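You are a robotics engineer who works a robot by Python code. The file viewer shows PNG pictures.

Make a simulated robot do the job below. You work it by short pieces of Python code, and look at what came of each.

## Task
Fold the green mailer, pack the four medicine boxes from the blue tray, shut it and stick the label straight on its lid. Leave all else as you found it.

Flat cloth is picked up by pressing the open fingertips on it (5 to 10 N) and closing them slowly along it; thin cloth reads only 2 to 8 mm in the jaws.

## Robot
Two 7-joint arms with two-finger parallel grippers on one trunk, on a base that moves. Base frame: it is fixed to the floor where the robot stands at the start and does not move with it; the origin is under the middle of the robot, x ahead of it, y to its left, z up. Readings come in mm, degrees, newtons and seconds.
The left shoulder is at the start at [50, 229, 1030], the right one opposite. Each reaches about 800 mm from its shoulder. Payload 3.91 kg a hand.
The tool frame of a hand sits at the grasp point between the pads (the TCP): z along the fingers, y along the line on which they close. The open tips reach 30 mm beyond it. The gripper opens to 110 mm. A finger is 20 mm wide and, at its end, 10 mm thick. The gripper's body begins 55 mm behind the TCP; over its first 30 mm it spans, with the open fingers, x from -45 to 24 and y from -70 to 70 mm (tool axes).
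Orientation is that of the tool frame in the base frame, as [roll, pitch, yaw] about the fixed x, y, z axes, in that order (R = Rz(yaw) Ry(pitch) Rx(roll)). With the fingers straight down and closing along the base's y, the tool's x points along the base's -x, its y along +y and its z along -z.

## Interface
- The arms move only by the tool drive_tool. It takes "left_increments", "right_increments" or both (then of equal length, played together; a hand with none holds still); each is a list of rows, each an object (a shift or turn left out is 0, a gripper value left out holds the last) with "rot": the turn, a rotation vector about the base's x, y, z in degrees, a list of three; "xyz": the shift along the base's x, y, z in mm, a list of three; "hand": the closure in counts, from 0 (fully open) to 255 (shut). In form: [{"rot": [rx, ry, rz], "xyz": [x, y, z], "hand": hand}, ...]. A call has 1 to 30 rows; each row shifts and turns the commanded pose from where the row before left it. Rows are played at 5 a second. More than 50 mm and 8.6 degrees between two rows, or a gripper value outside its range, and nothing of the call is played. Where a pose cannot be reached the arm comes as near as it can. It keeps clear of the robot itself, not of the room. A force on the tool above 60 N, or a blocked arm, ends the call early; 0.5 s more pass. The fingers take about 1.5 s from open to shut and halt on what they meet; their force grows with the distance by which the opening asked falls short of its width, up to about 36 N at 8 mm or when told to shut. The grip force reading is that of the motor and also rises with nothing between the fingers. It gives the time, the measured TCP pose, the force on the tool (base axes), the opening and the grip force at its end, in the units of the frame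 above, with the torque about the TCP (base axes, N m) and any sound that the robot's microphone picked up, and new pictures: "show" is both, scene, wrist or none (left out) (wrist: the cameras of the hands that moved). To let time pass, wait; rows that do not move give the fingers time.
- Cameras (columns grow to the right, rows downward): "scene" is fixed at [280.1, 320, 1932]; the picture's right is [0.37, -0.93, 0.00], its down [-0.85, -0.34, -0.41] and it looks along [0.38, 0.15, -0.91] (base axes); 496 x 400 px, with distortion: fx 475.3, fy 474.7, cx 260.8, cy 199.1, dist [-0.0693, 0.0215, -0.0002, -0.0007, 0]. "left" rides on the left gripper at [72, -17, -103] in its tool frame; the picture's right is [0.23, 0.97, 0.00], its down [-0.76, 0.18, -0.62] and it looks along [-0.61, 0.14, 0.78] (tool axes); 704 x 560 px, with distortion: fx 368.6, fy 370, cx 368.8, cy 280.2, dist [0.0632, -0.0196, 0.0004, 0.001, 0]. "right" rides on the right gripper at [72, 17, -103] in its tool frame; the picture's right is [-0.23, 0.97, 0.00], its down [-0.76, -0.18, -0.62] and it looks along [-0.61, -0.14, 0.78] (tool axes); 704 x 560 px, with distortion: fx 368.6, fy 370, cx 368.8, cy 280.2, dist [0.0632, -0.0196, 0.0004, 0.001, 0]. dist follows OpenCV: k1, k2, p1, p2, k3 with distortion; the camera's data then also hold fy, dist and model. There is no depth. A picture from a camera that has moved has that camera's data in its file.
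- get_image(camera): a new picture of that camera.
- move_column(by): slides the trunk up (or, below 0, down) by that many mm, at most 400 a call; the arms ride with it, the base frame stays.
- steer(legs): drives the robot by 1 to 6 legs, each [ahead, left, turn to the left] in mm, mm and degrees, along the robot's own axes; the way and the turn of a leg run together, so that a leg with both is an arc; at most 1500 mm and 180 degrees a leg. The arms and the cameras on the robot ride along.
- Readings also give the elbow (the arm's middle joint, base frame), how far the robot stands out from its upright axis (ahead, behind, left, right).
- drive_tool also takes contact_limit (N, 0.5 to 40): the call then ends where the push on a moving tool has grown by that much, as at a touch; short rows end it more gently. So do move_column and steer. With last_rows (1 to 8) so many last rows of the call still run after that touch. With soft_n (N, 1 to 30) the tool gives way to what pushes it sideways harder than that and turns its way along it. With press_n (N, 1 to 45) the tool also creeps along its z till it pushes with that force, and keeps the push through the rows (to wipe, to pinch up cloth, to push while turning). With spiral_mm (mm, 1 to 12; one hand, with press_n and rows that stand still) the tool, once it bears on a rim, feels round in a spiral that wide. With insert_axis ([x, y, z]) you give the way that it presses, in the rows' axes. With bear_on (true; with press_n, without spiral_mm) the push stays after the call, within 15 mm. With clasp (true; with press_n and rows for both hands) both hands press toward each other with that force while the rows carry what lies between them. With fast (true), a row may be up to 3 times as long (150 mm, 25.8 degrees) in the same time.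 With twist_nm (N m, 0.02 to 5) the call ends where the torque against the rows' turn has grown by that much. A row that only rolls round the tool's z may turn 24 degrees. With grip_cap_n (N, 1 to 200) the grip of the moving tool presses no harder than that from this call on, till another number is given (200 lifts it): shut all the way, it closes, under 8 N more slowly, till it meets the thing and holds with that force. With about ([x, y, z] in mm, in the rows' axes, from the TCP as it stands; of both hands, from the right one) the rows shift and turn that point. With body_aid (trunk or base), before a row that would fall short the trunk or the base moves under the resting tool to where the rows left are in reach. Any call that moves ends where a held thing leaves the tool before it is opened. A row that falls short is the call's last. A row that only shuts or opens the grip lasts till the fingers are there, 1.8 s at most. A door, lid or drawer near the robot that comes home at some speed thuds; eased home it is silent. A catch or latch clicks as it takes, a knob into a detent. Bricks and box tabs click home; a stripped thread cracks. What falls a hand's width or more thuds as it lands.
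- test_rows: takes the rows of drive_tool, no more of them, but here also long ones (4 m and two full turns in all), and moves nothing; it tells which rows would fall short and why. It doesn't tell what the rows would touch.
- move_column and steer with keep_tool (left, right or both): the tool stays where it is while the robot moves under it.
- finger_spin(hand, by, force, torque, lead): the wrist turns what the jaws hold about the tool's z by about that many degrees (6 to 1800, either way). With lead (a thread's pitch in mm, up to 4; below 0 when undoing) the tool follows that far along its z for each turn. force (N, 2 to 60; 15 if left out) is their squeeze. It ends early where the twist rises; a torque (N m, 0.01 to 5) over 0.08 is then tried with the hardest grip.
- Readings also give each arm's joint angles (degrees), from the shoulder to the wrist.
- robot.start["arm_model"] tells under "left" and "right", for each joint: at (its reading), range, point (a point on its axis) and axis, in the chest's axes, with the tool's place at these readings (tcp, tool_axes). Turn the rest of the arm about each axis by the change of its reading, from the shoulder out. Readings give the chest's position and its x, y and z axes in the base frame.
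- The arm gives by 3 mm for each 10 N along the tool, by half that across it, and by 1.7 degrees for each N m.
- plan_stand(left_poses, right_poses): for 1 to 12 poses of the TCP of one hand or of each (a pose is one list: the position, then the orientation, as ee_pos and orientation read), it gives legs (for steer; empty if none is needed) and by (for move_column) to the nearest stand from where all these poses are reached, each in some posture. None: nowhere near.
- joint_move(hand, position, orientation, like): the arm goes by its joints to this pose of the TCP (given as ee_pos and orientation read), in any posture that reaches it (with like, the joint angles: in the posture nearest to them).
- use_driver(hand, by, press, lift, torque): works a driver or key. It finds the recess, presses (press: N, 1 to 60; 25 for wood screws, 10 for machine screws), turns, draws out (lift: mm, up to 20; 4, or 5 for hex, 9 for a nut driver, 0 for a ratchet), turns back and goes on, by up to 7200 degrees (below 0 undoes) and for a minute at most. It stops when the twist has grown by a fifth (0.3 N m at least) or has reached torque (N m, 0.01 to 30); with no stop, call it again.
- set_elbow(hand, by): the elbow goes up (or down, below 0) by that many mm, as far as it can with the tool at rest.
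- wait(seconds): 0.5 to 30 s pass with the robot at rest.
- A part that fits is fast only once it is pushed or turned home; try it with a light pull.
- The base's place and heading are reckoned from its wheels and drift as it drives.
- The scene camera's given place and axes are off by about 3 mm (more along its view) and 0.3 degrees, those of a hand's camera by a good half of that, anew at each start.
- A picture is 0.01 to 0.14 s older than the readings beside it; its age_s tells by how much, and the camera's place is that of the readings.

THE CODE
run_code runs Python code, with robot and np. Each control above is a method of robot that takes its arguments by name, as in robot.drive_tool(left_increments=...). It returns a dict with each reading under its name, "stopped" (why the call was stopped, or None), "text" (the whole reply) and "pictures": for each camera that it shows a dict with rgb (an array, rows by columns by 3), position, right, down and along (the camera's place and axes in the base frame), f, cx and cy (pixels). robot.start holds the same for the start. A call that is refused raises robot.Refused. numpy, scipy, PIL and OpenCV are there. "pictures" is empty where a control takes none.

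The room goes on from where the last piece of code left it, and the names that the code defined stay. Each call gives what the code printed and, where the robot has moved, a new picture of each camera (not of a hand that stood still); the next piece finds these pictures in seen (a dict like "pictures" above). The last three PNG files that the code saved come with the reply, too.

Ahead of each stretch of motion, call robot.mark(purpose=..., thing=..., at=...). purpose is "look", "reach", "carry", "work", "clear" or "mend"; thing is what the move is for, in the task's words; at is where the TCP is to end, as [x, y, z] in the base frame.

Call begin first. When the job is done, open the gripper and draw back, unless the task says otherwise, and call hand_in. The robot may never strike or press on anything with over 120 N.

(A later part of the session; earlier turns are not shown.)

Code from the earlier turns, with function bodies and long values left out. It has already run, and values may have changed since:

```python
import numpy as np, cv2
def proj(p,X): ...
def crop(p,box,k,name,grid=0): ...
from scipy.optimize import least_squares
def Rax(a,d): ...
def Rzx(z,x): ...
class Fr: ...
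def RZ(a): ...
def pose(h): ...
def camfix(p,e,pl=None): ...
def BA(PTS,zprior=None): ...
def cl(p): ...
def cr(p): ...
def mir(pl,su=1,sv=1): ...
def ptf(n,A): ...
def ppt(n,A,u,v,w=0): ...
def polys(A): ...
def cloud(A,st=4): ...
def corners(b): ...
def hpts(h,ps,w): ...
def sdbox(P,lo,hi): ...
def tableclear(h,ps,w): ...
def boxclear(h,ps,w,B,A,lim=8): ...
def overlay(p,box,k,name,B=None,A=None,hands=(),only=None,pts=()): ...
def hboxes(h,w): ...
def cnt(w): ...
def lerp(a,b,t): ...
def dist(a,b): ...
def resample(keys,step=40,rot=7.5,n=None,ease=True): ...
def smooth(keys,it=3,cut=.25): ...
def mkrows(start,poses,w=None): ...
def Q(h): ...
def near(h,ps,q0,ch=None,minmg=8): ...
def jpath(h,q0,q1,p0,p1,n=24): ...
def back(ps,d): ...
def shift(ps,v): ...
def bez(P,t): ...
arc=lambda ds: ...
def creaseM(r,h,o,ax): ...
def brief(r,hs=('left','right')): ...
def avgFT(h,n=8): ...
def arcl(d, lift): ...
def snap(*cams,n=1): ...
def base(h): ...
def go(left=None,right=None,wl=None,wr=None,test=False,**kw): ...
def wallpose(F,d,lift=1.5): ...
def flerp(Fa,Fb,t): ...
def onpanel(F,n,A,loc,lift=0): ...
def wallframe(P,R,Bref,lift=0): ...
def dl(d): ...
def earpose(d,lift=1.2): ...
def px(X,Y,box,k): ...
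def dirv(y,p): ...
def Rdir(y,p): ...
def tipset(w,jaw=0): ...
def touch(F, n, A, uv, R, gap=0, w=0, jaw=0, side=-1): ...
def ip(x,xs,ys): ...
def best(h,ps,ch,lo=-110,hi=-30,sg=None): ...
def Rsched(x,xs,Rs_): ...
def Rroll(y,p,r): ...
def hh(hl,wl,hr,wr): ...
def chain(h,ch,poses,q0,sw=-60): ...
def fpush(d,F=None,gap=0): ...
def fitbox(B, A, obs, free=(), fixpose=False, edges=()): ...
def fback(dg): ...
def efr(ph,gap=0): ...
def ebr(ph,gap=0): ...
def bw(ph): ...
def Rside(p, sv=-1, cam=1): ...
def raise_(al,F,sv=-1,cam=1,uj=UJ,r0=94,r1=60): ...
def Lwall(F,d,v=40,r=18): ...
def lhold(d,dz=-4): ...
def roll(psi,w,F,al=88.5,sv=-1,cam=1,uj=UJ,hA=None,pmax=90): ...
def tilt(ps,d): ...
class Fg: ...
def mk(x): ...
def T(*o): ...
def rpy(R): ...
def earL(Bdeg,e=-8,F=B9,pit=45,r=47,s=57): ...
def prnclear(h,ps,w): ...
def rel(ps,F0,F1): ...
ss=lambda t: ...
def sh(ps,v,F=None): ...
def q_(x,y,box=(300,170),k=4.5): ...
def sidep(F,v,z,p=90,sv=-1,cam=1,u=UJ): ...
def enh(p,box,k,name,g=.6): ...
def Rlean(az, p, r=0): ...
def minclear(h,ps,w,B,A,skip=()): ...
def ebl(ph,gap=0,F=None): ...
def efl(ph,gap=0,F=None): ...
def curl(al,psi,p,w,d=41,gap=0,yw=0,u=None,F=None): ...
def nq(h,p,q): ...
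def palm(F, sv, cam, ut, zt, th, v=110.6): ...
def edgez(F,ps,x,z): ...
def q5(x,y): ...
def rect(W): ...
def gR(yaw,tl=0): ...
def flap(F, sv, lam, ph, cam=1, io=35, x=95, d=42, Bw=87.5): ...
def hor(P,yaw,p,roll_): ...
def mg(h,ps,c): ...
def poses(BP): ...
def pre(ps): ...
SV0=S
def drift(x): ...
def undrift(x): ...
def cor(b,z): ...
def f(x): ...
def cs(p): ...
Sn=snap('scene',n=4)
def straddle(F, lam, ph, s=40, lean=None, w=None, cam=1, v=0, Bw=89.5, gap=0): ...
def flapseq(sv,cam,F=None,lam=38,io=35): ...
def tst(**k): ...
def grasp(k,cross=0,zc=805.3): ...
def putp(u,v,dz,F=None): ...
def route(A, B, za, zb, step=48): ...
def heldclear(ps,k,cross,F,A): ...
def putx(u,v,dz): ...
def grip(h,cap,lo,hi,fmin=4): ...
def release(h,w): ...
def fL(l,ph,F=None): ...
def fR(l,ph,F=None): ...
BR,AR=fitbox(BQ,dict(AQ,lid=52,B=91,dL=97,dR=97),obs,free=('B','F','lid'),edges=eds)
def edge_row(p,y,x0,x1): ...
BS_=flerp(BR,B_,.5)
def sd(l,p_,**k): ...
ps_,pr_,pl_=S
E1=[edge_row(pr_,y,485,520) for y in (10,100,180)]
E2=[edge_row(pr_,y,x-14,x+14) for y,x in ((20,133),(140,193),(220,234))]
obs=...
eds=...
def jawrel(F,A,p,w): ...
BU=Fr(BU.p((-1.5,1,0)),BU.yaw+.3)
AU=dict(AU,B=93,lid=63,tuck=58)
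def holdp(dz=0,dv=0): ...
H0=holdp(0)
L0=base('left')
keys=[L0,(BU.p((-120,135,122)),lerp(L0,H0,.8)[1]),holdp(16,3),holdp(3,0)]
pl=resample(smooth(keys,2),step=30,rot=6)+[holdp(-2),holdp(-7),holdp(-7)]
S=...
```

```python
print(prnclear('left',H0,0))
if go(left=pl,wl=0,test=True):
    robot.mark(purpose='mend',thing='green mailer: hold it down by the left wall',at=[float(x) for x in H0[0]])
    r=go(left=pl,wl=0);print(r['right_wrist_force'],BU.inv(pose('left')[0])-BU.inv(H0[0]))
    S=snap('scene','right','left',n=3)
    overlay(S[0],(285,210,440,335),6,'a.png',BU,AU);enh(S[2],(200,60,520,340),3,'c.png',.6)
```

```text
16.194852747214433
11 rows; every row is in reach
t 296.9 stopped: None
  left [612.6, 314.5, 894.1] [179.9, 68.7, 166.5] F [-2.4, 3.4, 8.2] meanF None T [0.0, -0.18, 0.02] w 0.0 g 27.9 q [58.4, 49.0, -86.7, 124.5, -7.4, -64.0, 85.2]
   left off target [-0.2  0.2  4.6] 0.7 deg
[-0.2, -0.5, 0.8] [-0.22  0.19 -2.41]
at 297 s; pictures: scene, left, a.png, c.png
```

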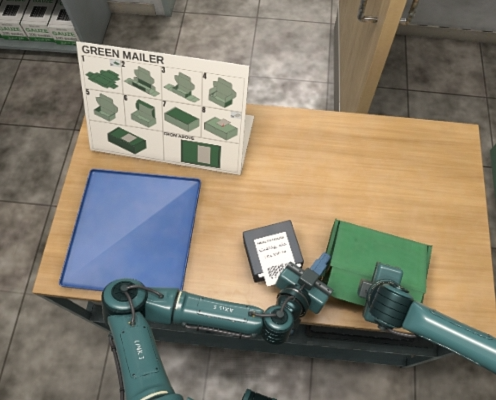

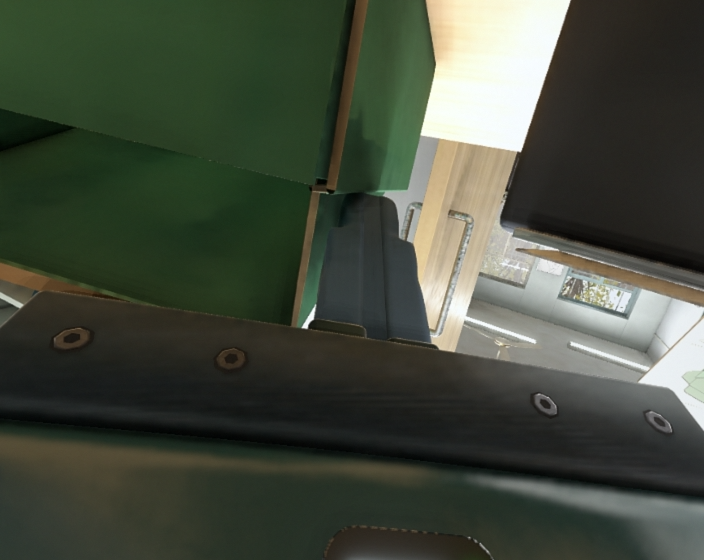

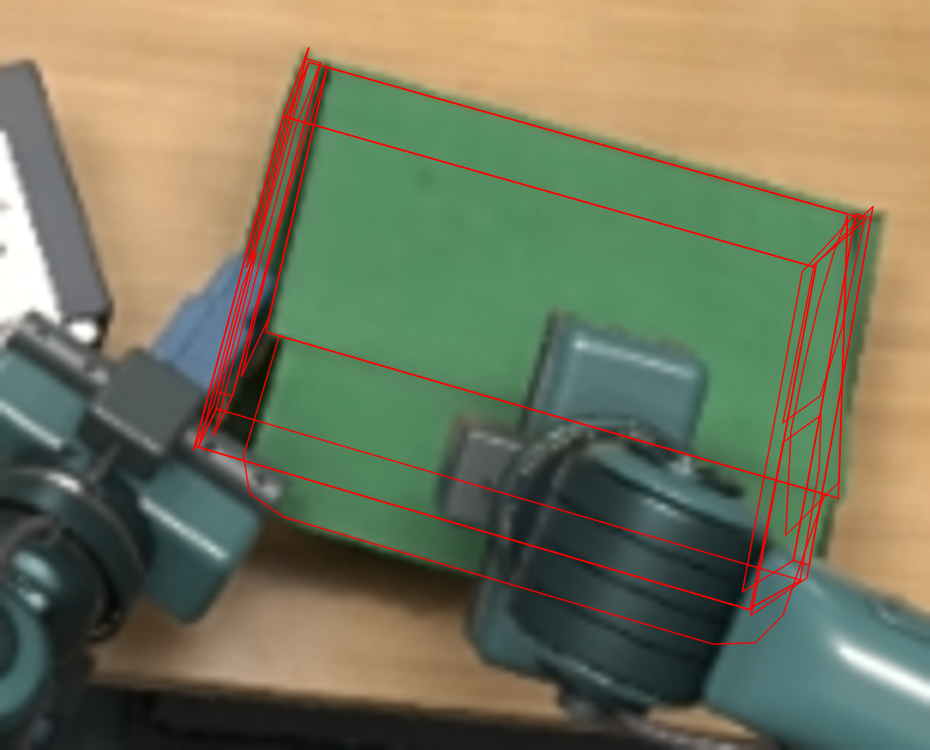

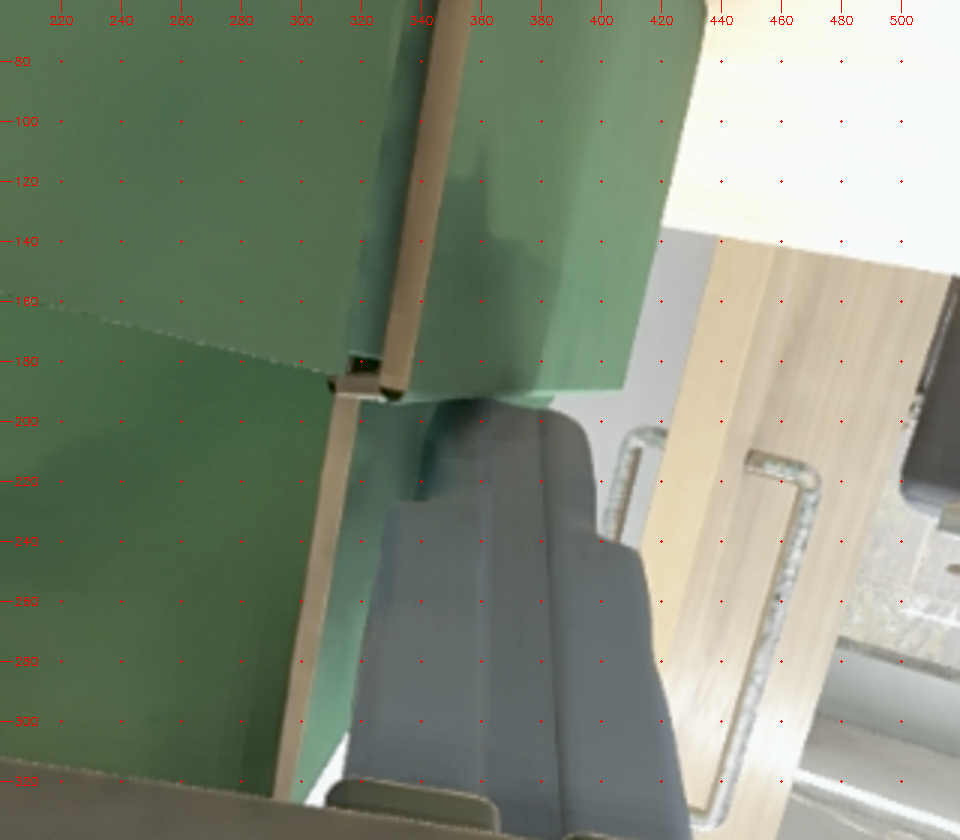

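```python
BV=Fr(BU.p((1.5,-2,0)),BU.yaw)
vR=BV.inv(pose('right')[0])[1]
def sd(l,p_,**k): return straddle(BV,l,p_,cam=-1,Bw=93,v=vR,**k)
print(BV.inv(pose('right')[0]).round(1),BV.inv(sd(24,58,s=34,lean=24,w=43)[0][0]).round(1))
sq=[(24.3,68,34,46),(25.5,78,34,49),(28,87,34,51),(30.5,95,34,51),(32,102,34,50),(32,102,34,50)]
a2=[sd(l,p_,s=s_,lean=22,w=w) for l,p_,s_,w in sq];print([(BV.inv(x[0][0]).round(0),round(x[2],1)) for x in a2])
Lh=shift(base('left'),(0,0,-4))
if go(left=[Lh],right=[x[0] for x in a2],wr=[x[1] for x in a2],test=True):
    robot.mark(purpose='work',thing='green mailer: bend the tuck flap in above the front wall',at=[float(x) for x in a2[-1][0][0]])
    r=go(left=[Lh],right=[x[0] for x in a2],wr=[x[1] for x in a2])
    S=snap('scene','right','left',n=3);A_=dict(AU,lid=55,tuck=100)
    overlay(S[0],(285,210,440,335),6,'a.png',BV,A_);overlay(S[1],(0,0,704,400),1.4,'b.png',BV,A_,only=('tuck','F','lid'));overlay(S[2],(0,0,704,400),1.4,'c.png',BV,A_,only=('tuck','F'))
```

```text
[-85.4   1.7 150.5] [-78.8   1.7 153.2]
[(array([-73.,   2., 150.]), np.float64(-4.8)), (array([-68.,   2., 149.]), np.float64(-5.4)), (array([-62.,   2., 153.]), np.float64(-7.0)), (array([-56.,   2., 156.]), np.float64(-7.9)), (array([-52.,   2., 158.]), np.float64(-7.8)), (array([-52.,   2., 158.]), np.float64(-7.8))]
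6 rows; every row is in reach
t 298.7 stopped: None
  left [612.7, 313.4, 892.2] [179.7, 69.5, 166.3] F [1.2, 1.9, 13.4] meanF None T [-0.12, -0.32, 0.05] w 0.0 g 27.9 q [57.8, 48.8, -86.6, 123.9, -8.8, -63.6, 85.7]
  right [621.7, 191.3, 960.9] [-158.4, 0.0, -84.8] F [-5.5, -1.4, 1.4] meanF None T [-0.01, 0.24, 0.06] w 50.7 g 2.3 q [106.1, 13.5, -105.8, 92.1, -95.6, 70.9, 164.1]
   left off target [-0.1 -0.9  6.7] 1.5 deg
   right off target [-3.3 -1.4  2.7] 0.7 deg
at 299 s; pictures: scene, right, a.png, b.png, c.png
```

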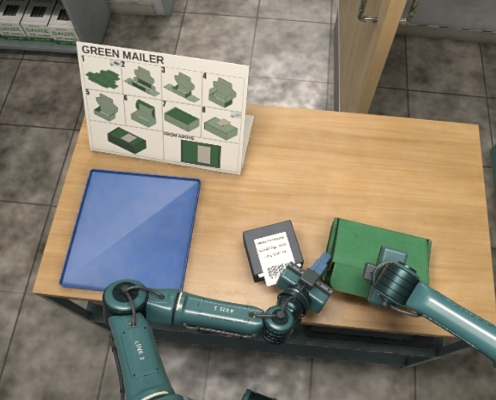

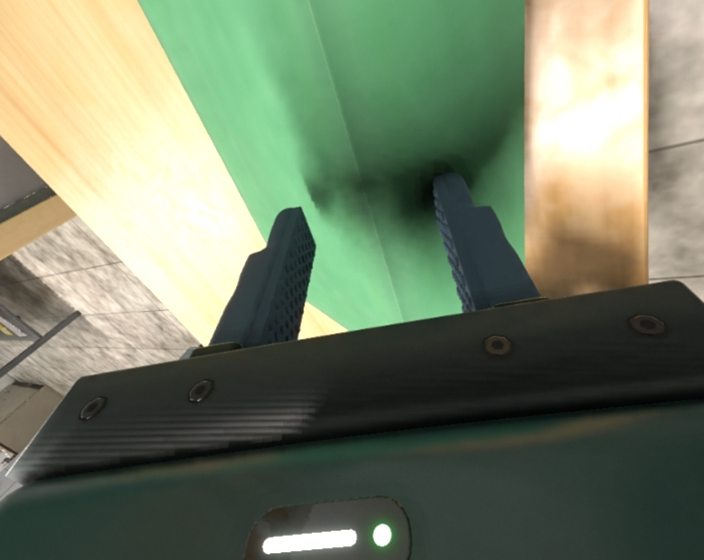

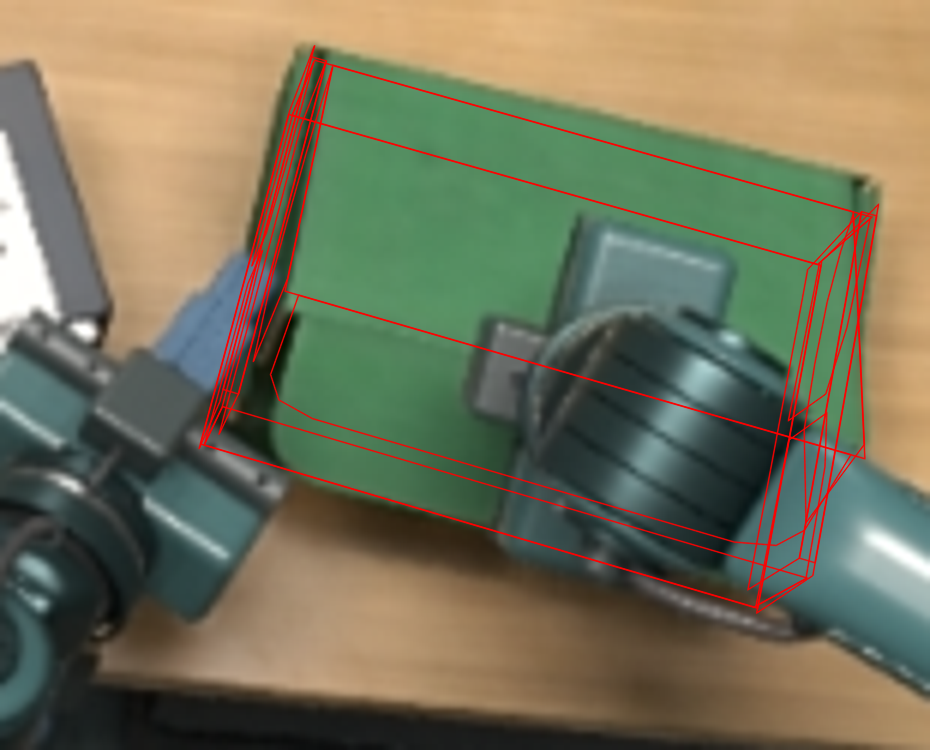

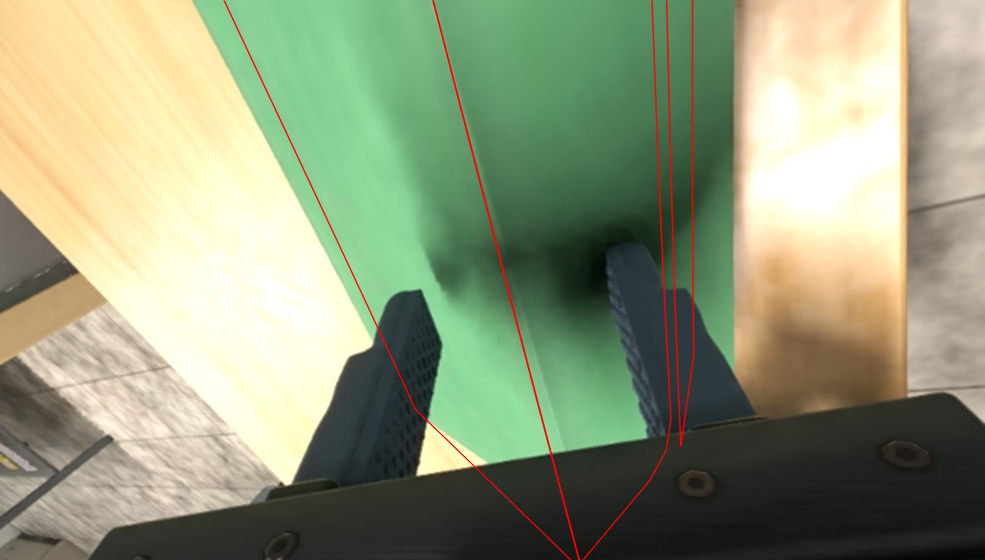

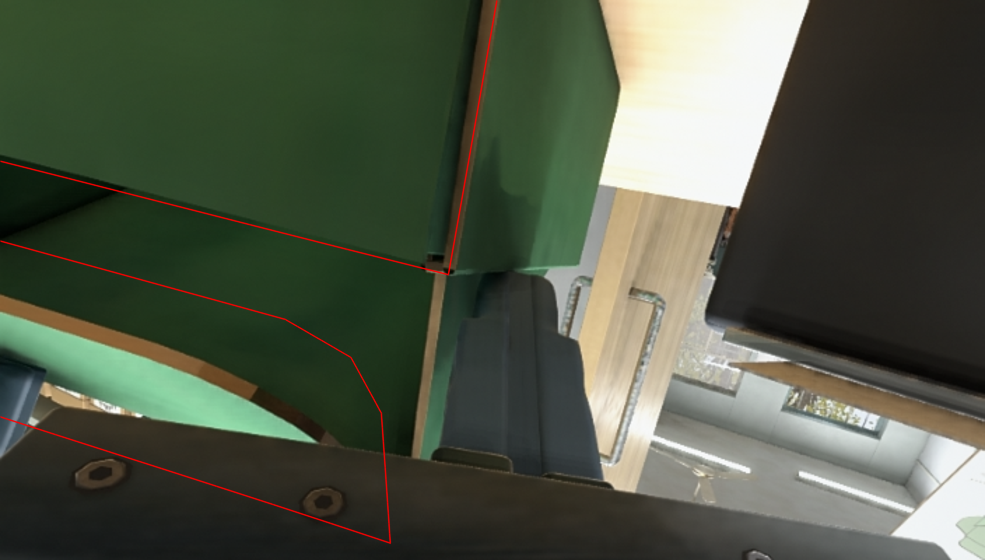

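```python
S=snap('scene','right','left',n=6);ps_,pr_,pl_=S
enh(ps_,(305,205,440,320),7,'a.png',.65);enh(pl_,(0,80,360,340),2.7,'b.png',.55)
E1=[edge_row(pr_,y,510,540) for y in (10,100,180,240)];E2=[edge_row(pr_,y,x-14,x+14) for y,x in ((20,147),(140,209),(220,252))];print(E1,E2)
enh(pr_,(280,0,460,340),2.8,'c.png',1.5)
```

```text
[(np.float64(524.439393939394), 10), (np.float64(523.5530303030303), 100), (np.float64(523.5), 180), (np.float64(524.4009009009009), 240)] [(np.float64(147.5568181818182), 20), (np.float64(211.5071942446043), 140), (np.float64(253.57246376811594), 220)]
at 299 s; pictures: a.png, b.png, c.png
```

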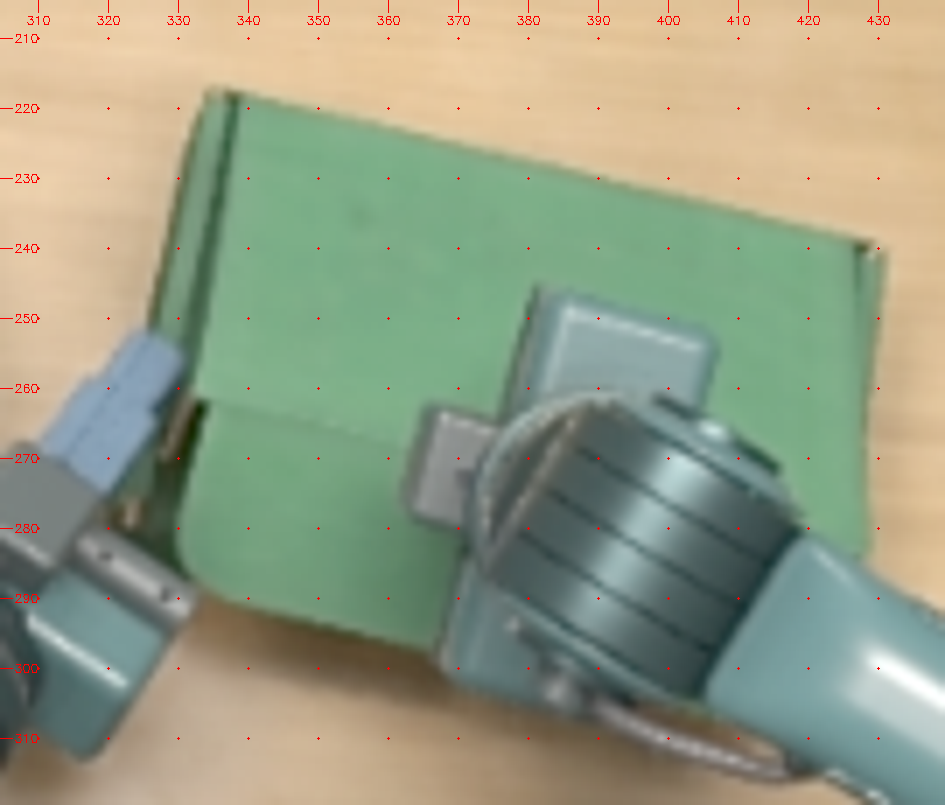

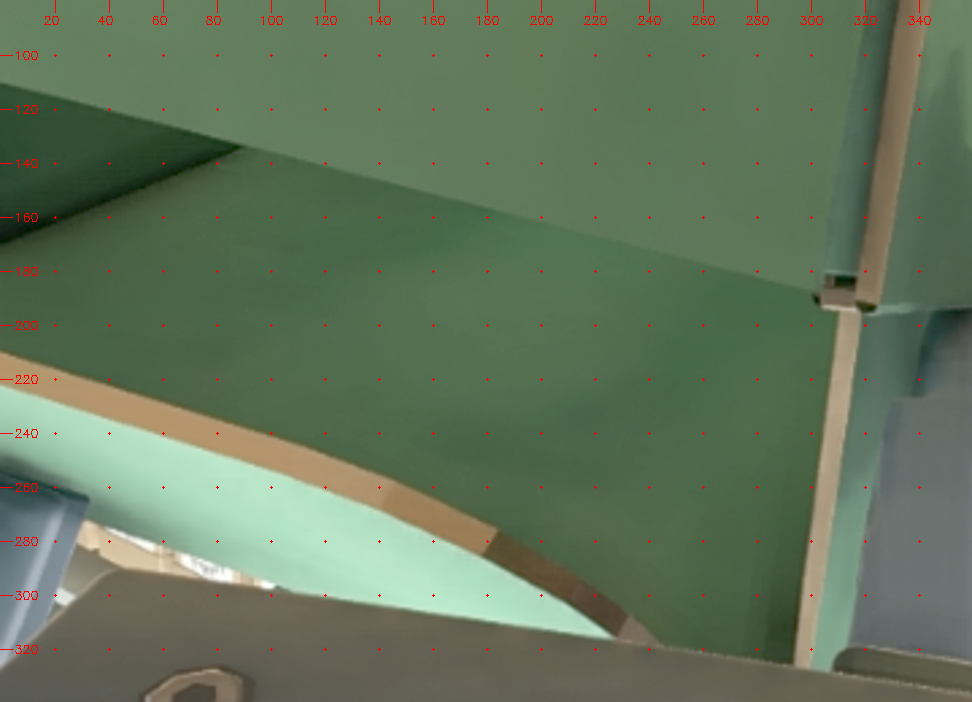

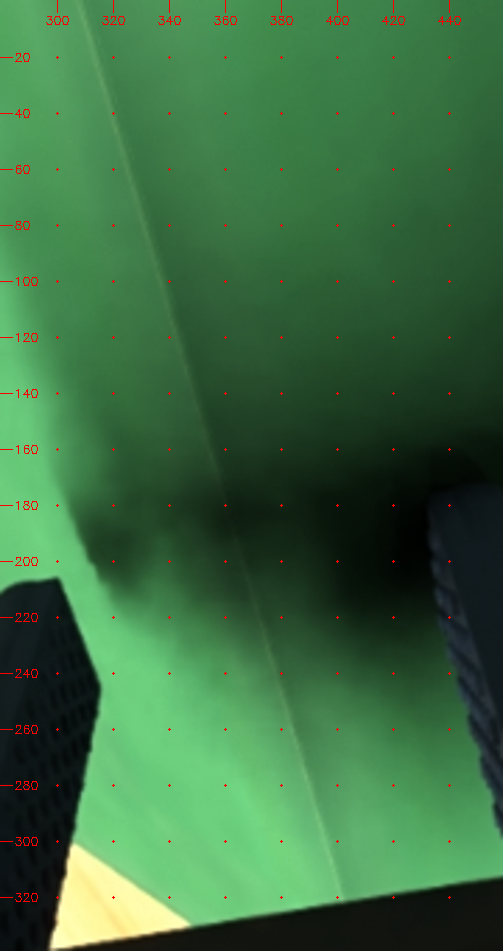

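```python
obs=[(ps_,'oL',76,187,(333.7,217.3),-1.3),(ps_,'oR',76,-187,(431.3,240.5),-1.3),(ps_,'lid',290.5,105,(331.7,261.3)),(pl_,'oL',-76,187,(324.5,194),-1.3)]
eds=[(pr_,'tuck',(356,80),(356,-80),e,-1.3) for e in E1[:3]]+[(pr_,'B',(146.5,100),(146.5,-100),e,-1.3) for e in E2]+[(pr_,'lid',(290.5,100),(290.5,-100),e,-1.3) for e in ((310,10),(347,130),(399,310))]
eds+=[(pl_,'F',(-145.5,100),(-145.5,-100),e,-1.3) for e in ((0,110),(280,182))]+[(pl_,'tuck',(356,80),(356,-80),e) for e in ((0,216),(80,240))]+[(pl_,'oL',(-76,114),(-76,187),(343,80),-1.3),(ps_,'tuck',(356,80),(356,-80),(355,294.8)),(ps_,'B',(146.5,100),(146.5,-100),(350,220.2),-1.3),(ps_,'B',(146.5,100),(146.5,-100),(420,237),-1.3)]
BW_,AW=fitbox(BV,dict(AU,tuck=80,lid=64,B=88),obs,free=('B','F','lid','tuck'),edges=eds);print('lambda',180-AW['B']-AW['lid'])
jawrel(BW_,AW,pose('right'),50.7);print('tuck tip',ppt('tuck',AW,356,0,0).round(1),'front top',ppt('F',AW,-145.5,0,1.3).round(1),'crease',ppt('tuck',AW,290.5,0,0).round(1),BW_.inv(pose('right')[0]).round(1))
overlay(ps_,(305,205,440,320),7,'a.png',BW_,AW);overlay(pl_,(0,0,704,400),1.4,'c.png',BW_,AW,only=('tuck','F','oL','dL'))
```

```text
shift [10.17 -0.61] yaw 2.38 {'B': 94.2, 'F': 91.1, 'lid': 58.9, 'tuck': 70.8} res [ 2.1 -2.7 -0.  -2.9  0.7 -0.5 -1.3  5.5 -0.1 -0.4 -0.3 -0.4  0.1  0.2 -0.8  1.   0.4 -0.   0.  -0.5  0.2  0.1  0.7 -0.3 -0.4]
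lambda 26.886594225767553
lid at 120.0 gap 14.5
tuck at 23.7 gap 0.0
tuck tip [-106.9    0.    93.3] front top [-71.3   0.   72.8] crease [-59.8   0.  138.7] [-65.5   3.9 160.5]
at 299 s; pictures: a.png, c.png
```

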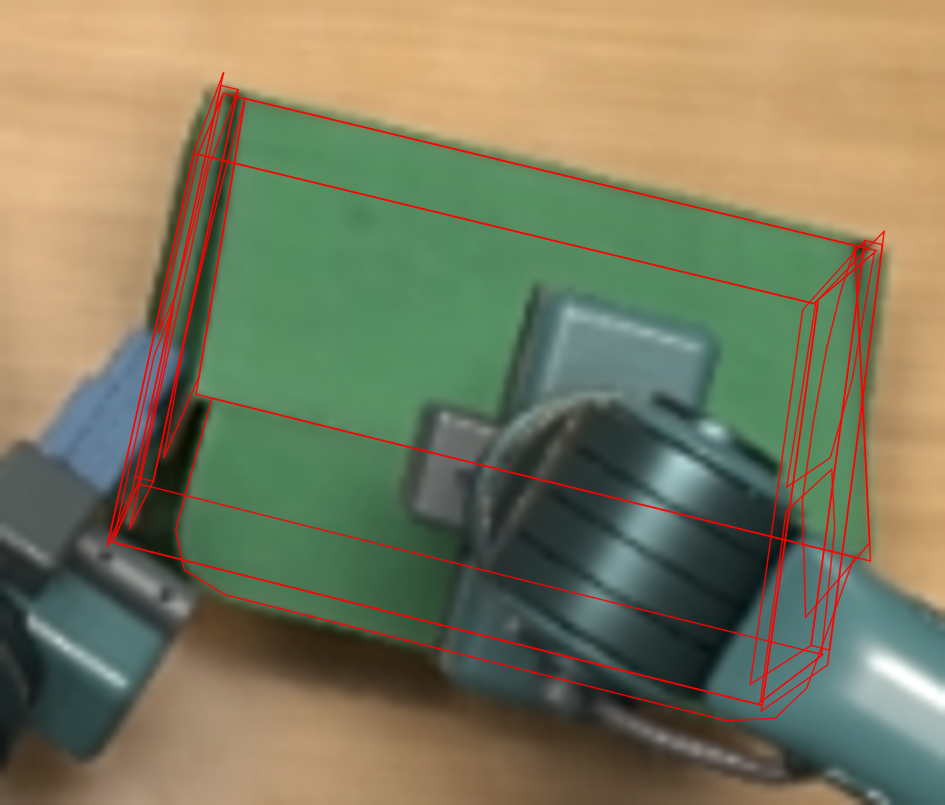

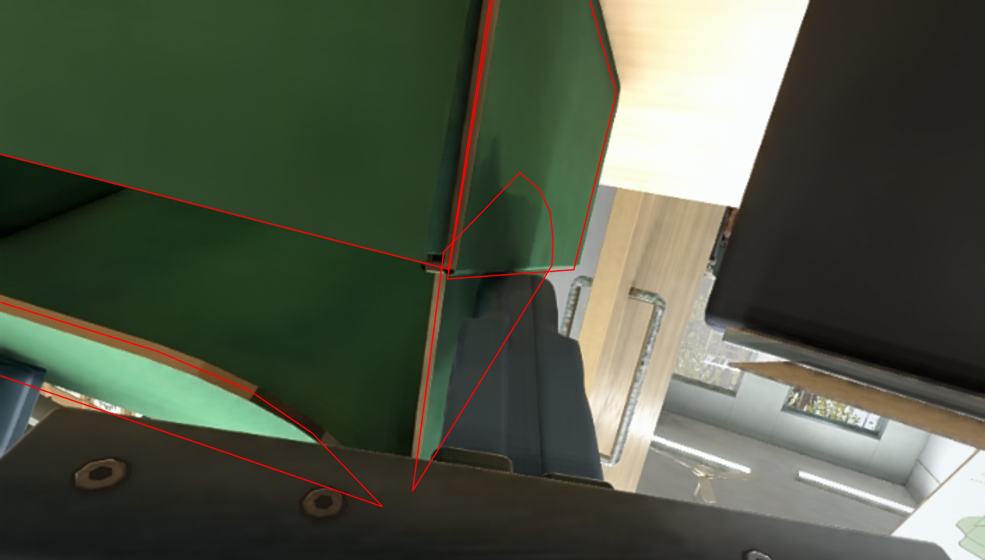

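```python
def sd(l,p_,v=40,F=None,Bw=94.2,**k): return straddle(F or BW_,l,p_,cam=-1,Bw=Bw,v=v,**k)
sq=[(26.9,58,24,4,54),(26.9,40,25,6,62),(26.9,36,34,23,68),(26.9,38,42,40,68),(27.5,50,42,40,68),(28,63,42,40,68),(28.5,76,42,40,68),(29,89,42,40,68),(29,101,42,40,68),(29,112,42,40,68),(29,112,42,40,68)]
a2=[sd(l,p_,v,s=s_,lean=21,w=w) for l,p_,s_,v,w in sq];print([(BW_.inv(x[0][0]).round(0),round(x[2],1),hh(pose('left'),0,x[0],x[1])) for x in a2])
if min(hh(pose('left'),0,x[0],x[1]) for x in a2)>10 and go(right=[x[0] for x in a2],wr=[x[1] for x in a2],test=True):
    robot.mark(purpose='mend',thing='green mailer: bend the tuck flap in above the front wall',at=[float(x) for x in a2[-1][0][0]])
    r=go(right=[x[0] for x in a2],wr=[x[1] for x in a2]);print(r['left_wrist_force'])
    S=snap('scene','right','left',n=3);A_=dict(AW,lid=56.8,tuck=108)
    overlay(S[0],(285,200,440,325),6,'a.png',BW_,A_);overlay(S[1],(0,0,704,400),1.4,'b.png',BW_,A_,only=('tuck','F','lid'));overlay(S[2],(0,0,704,400),1.4,'c.png',BW_,A_,only=('tuck','F'))
```

```text
[(array([-62.,   4., 168.]), np.float64(-23.2), 77), (array([-61.,   6., 175.]), np.float64(-33.7), 76), (array([-67.,  23., 177.]), np.float64(-34.4), 59), (array([-75.,  40., 174.]), np.float64(-28.4), 41), (array([-73.,  40., 167.]), np.float64(-22.2), 40), (array([-69.,  40., 161.]), np.float64(-17.3), 38), (array([-64.,  40., 155.]), np.float64(-13.7), 38), (array([-57.,  40., 150.]), np.float64(-11.8), 40), (array([-50.,  40., 146.]), np.float64(-11.2), 42), (array([-43.,  40., 143.]), np.float64(-12.2), 44), (array([-43.,  40., 143.]), np.float64(-12.2), 44)]
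11 rows; every row is in reach
t 301.1 stopped: None
  right [638.8, 230.3, 944.7] [-159.5, -0.2, -82.7] F [-4.1, -3.0, 1.0] meanF None T [-0.12, 0.18, 0.02] w 68.7 g 2.3 q [102.8, 6.1, -105.0, 82.0, -94.7, 70.7, 159.3]
   right off target [-1.3  0.4  1.3] 0.6 deg
[2.3, 1.6, 12.6]
at 301 s; pictures: scene, right, a.png, b.png, c.png
```

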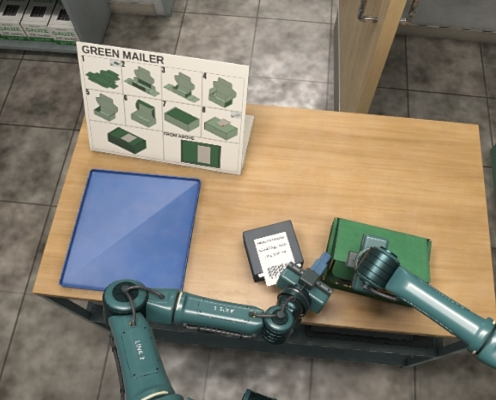

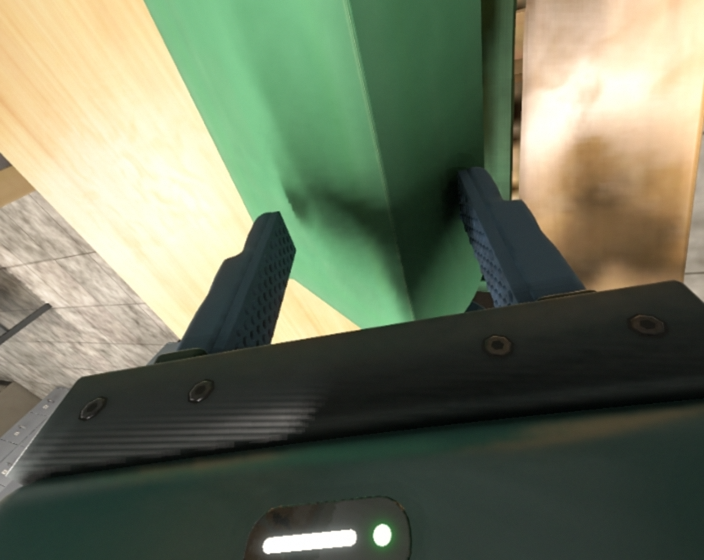

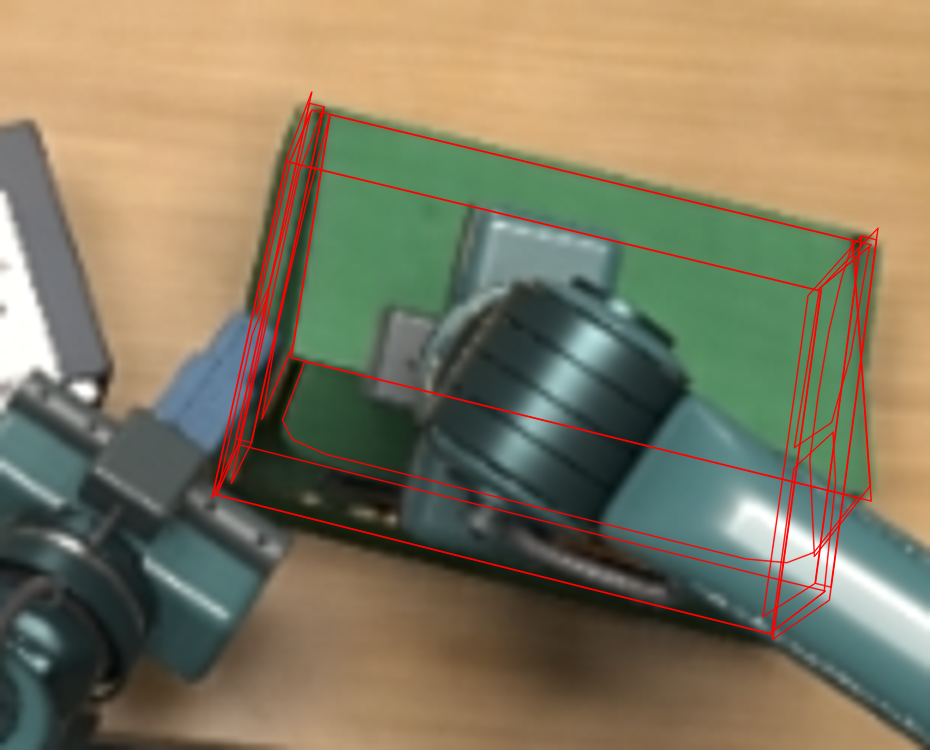

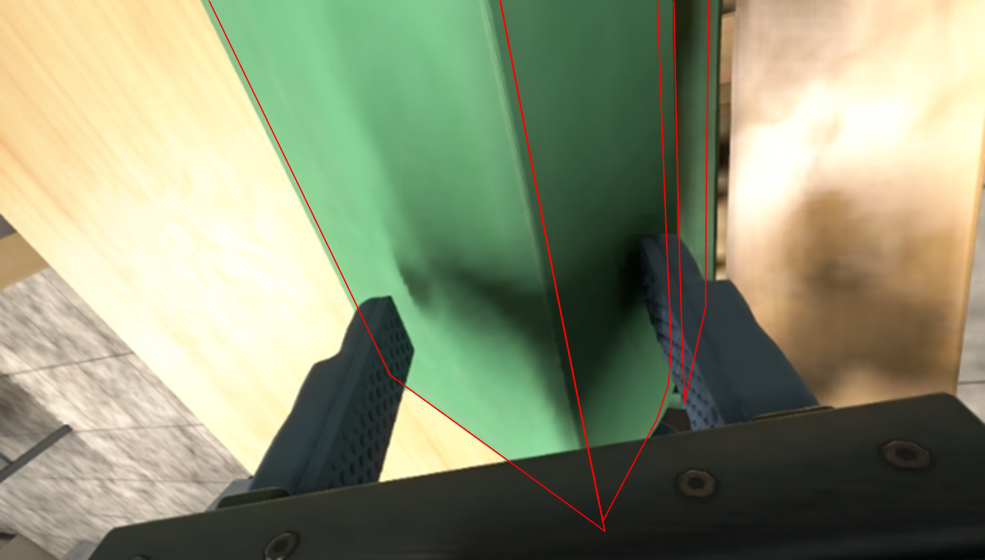

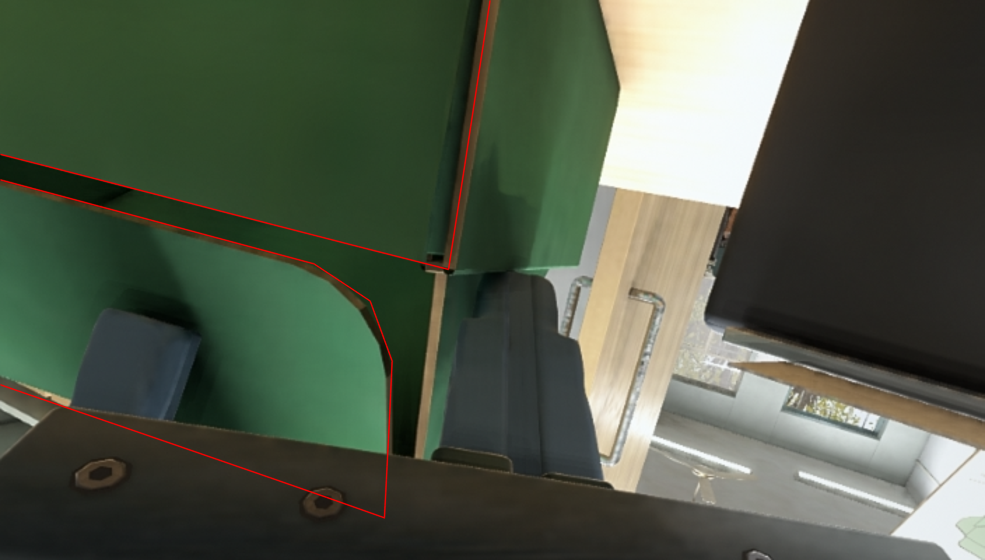

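```python
BX=Fr(BW_.p((1.5,0,0)),BW_.yaw)
def lidp(l,x,lean,w,v=40,gap=0,F=None,Bw=94.2):
    R=Rax((0,1,0),-lean)@Rzx((0,0,-1.),(0,-1,0));jr=int(np.sign(R[0,1]))
    return touch(F or BX,'lid',{'B':Bw,'lid':180-Bw-l},(146.5+x,v),R,gap,w,jr)
a3=[sd(l,p_,40,F=BX,s=42,lean=21) for l,p_ in ((26.5,110),(23.5,109),(20.5,108))]
print([(BX.inv(x[0][0]).round(0),round(x[1],1)) for x in a3]);jawrel(BX,dict(B=94.2,lid=180-94.2-20.5,tuck=108),a3[-1][0],a3[-1][1])
a4=[(lidp(l,x,ln,w),w) for l,x,ln,w in ((19.5,100,14,62),(18.5,102,7,68),(17.5,104,1,72),(17.5,104,1,72))]
print([(BX.inv(p[0]).round(0),edgez(BX,(p[0]+p[1]@[0,-np.sign((BX.R.T@p[1])[0,1])*(w/2+5),0],p[1]),0,30)) for p,w in a4],[hh(pose('left'),0,p,w) for p,w in a4])
pr=[x[0] for x in a3+a4];wr=[x[1] for x in a3+a4]
go(right=pr,wr=wr,test=True)
```

```text
[(array([-51.,  40., 135.]), np.float64(54.7)), (array([-52.,  40., 128.]), np.float64(58.1)), (array([-51.,  40., 122.]), np.float64(62.1))]
lid at 85.9 gap 0.0
tuck at 41.5 gap -0.0
[(array([-66.,  40., 131.]), array([-93.3,  40. ,  93.1])), (array([-69.,  40., 134.]), array([-103.8,   40. ,   99.6])), (array([-71.,  40., 137.]), array([-111.3,   40. ,  106.1])), (array([-71.,  40., 137.]), array([-111.3,   40. ,  106.1]))] [37, 37, 37, 37]
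7 rows; every row is in reach
at 301 s; pictures: scene
```

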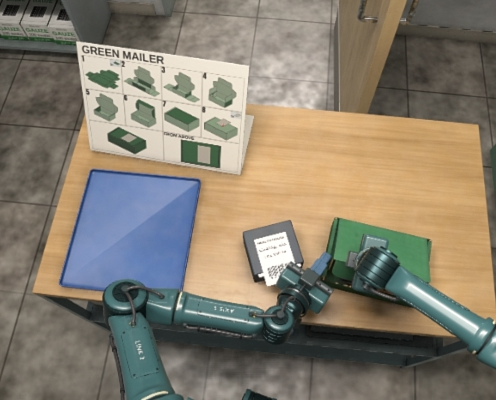

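```python
def sdw(l,p_,w,s=42):
    ln=least_squares(lambda x:sd(l,p_,40,F=BX,s=s,lean=x[0],w=w)[2],[20.]).x[0];ln=min(ln,23);return sd(l,p_,40,F=BX,s=s,lean=ln,w=w)[0],w,ln
a3=[sdw(l,p_,60) for l,p_ in ((27.5,111),(25,110),(22.3,109),(19.7,108))];print([(BX.inv(x[0][0]).round(0),round(x[2])) for x in a3])
a4=[(lidp(l,x,ln,w),w) for l,x,ln,w in ((18.7,88,16,60),(17.7,90,9,66),(16.7,92,2,72),(16.7,92,2,72))]
print([(BX.inv(p[0]).round(0),edgez(BX,(p[0]+p[1]@[0,-np.sign((BX.R.T@p[1])[0,1])*(w/2+5),0],p[1]),0,30)) for p,w in a4])
pr=[x[0] for x in a3+a4];wr=[x[1] for x in a3+a4]
if go(right=pr,wr=wr,test=True):
    robot.mark(purpose='work',thing='green mailer: slide the tuck flap in behind the front wall',at=[float(x) for x in pr[-1][0]])
    r=go(right=pr,wr=wr);print(r['left_wrist_force'])
    S=snap('scene','right','left',n=3)
    crop(S[0],(285,200,440,325),6,'a.png');enh(S[2],(0,0,704,400),1.4,'c.png',.6)
```

```text
[(array([-44.,  40., 136.]), 15), (array([-47.,  40., 131.]), 18), (array([-51.,  40., 126.]), 21), (array([-54.,  40., 120.]), 23)]
[(array([-54.,  40., 125.]), array([-79.9,  40. ,  86.2])), (array([-58.,  40., 128.]), array([-90.5,  40. ,  92.3])), (array([-60.,  40., 131.]), array([-100.2,   40. ,   99.9])), (array([-60.,  40., 131.]), array([-100.2,   40. ,   99.9]))]
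8 rows; every row is in reach
t 303.2 stopped: None
  right [626.0, 226.9, 934.3] [-177.5, 0.2, -82.8] F [4.6, -0.9, 3.1] meanF None T [-0.01, -0.27, -0.02] w 72.6 g 2.4 q [98.6, 2.3, -101.2, 68.2, -79.9, 81.7, 146.1]
   right off target [ 2.  -1.   2.6] 0.6 deg
[0.9, 2.5, 11.7]
at 303 s; pictures: scene, right, a.png, c.png
```

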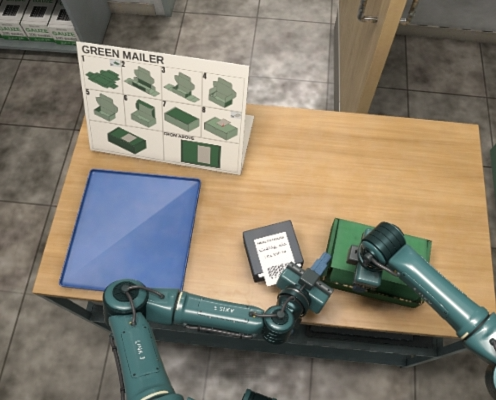

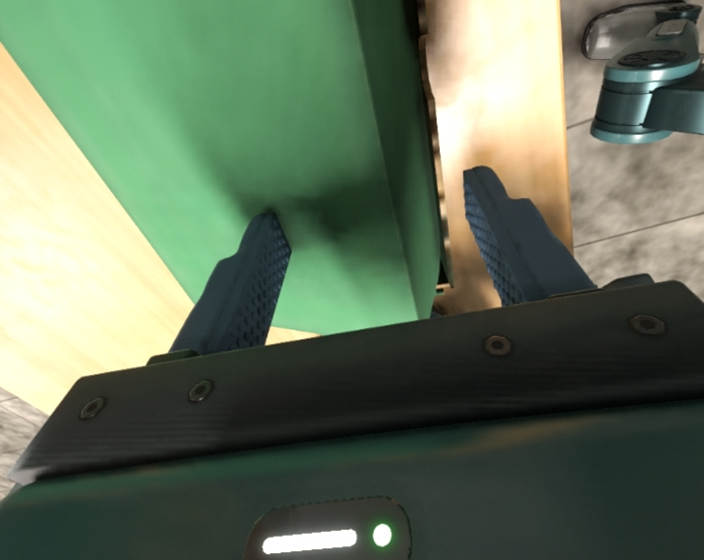

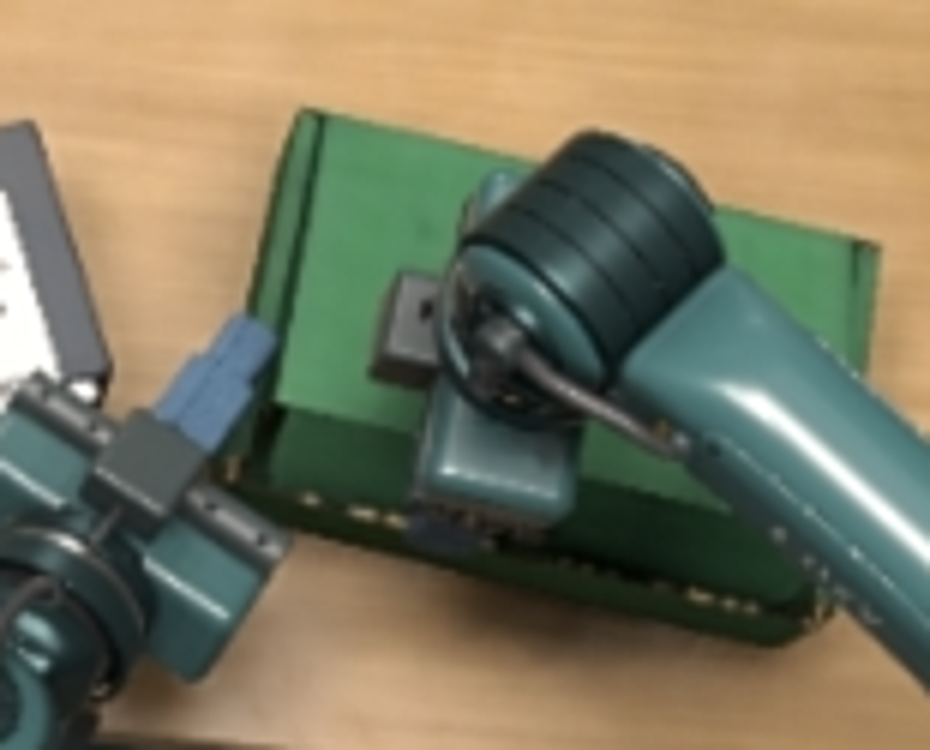

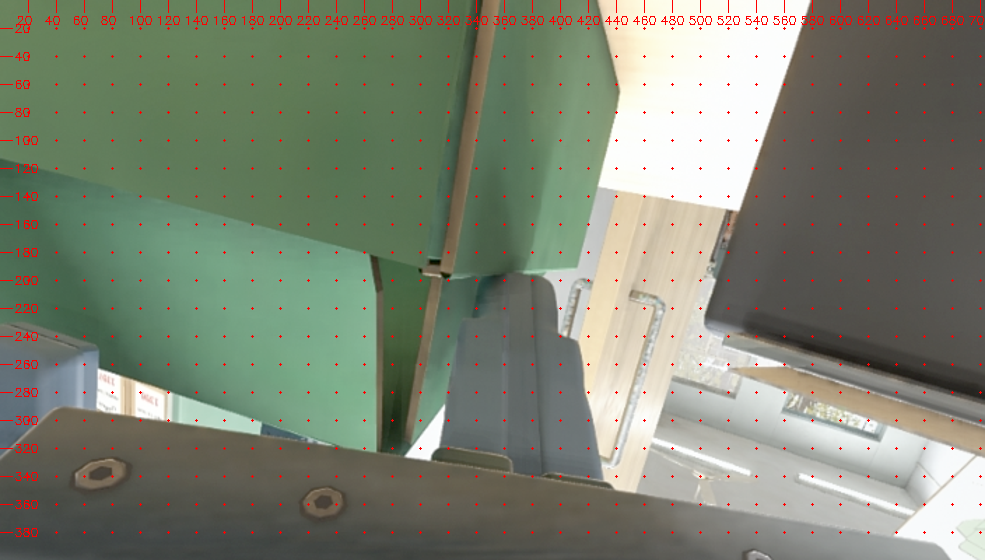

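```python
SL=snap('left',n=6)
enh(SV0[2],(0,200,220,320),4.5,'a.png',1.3)
enh(SL,(480,180,704,330),4.4,'b.png',.6)
crop(Sn,(235,212,315,295),11,'c.png',grid=10)
```

```text
at 303 s; pictures: a.png, b.png, c.png
```

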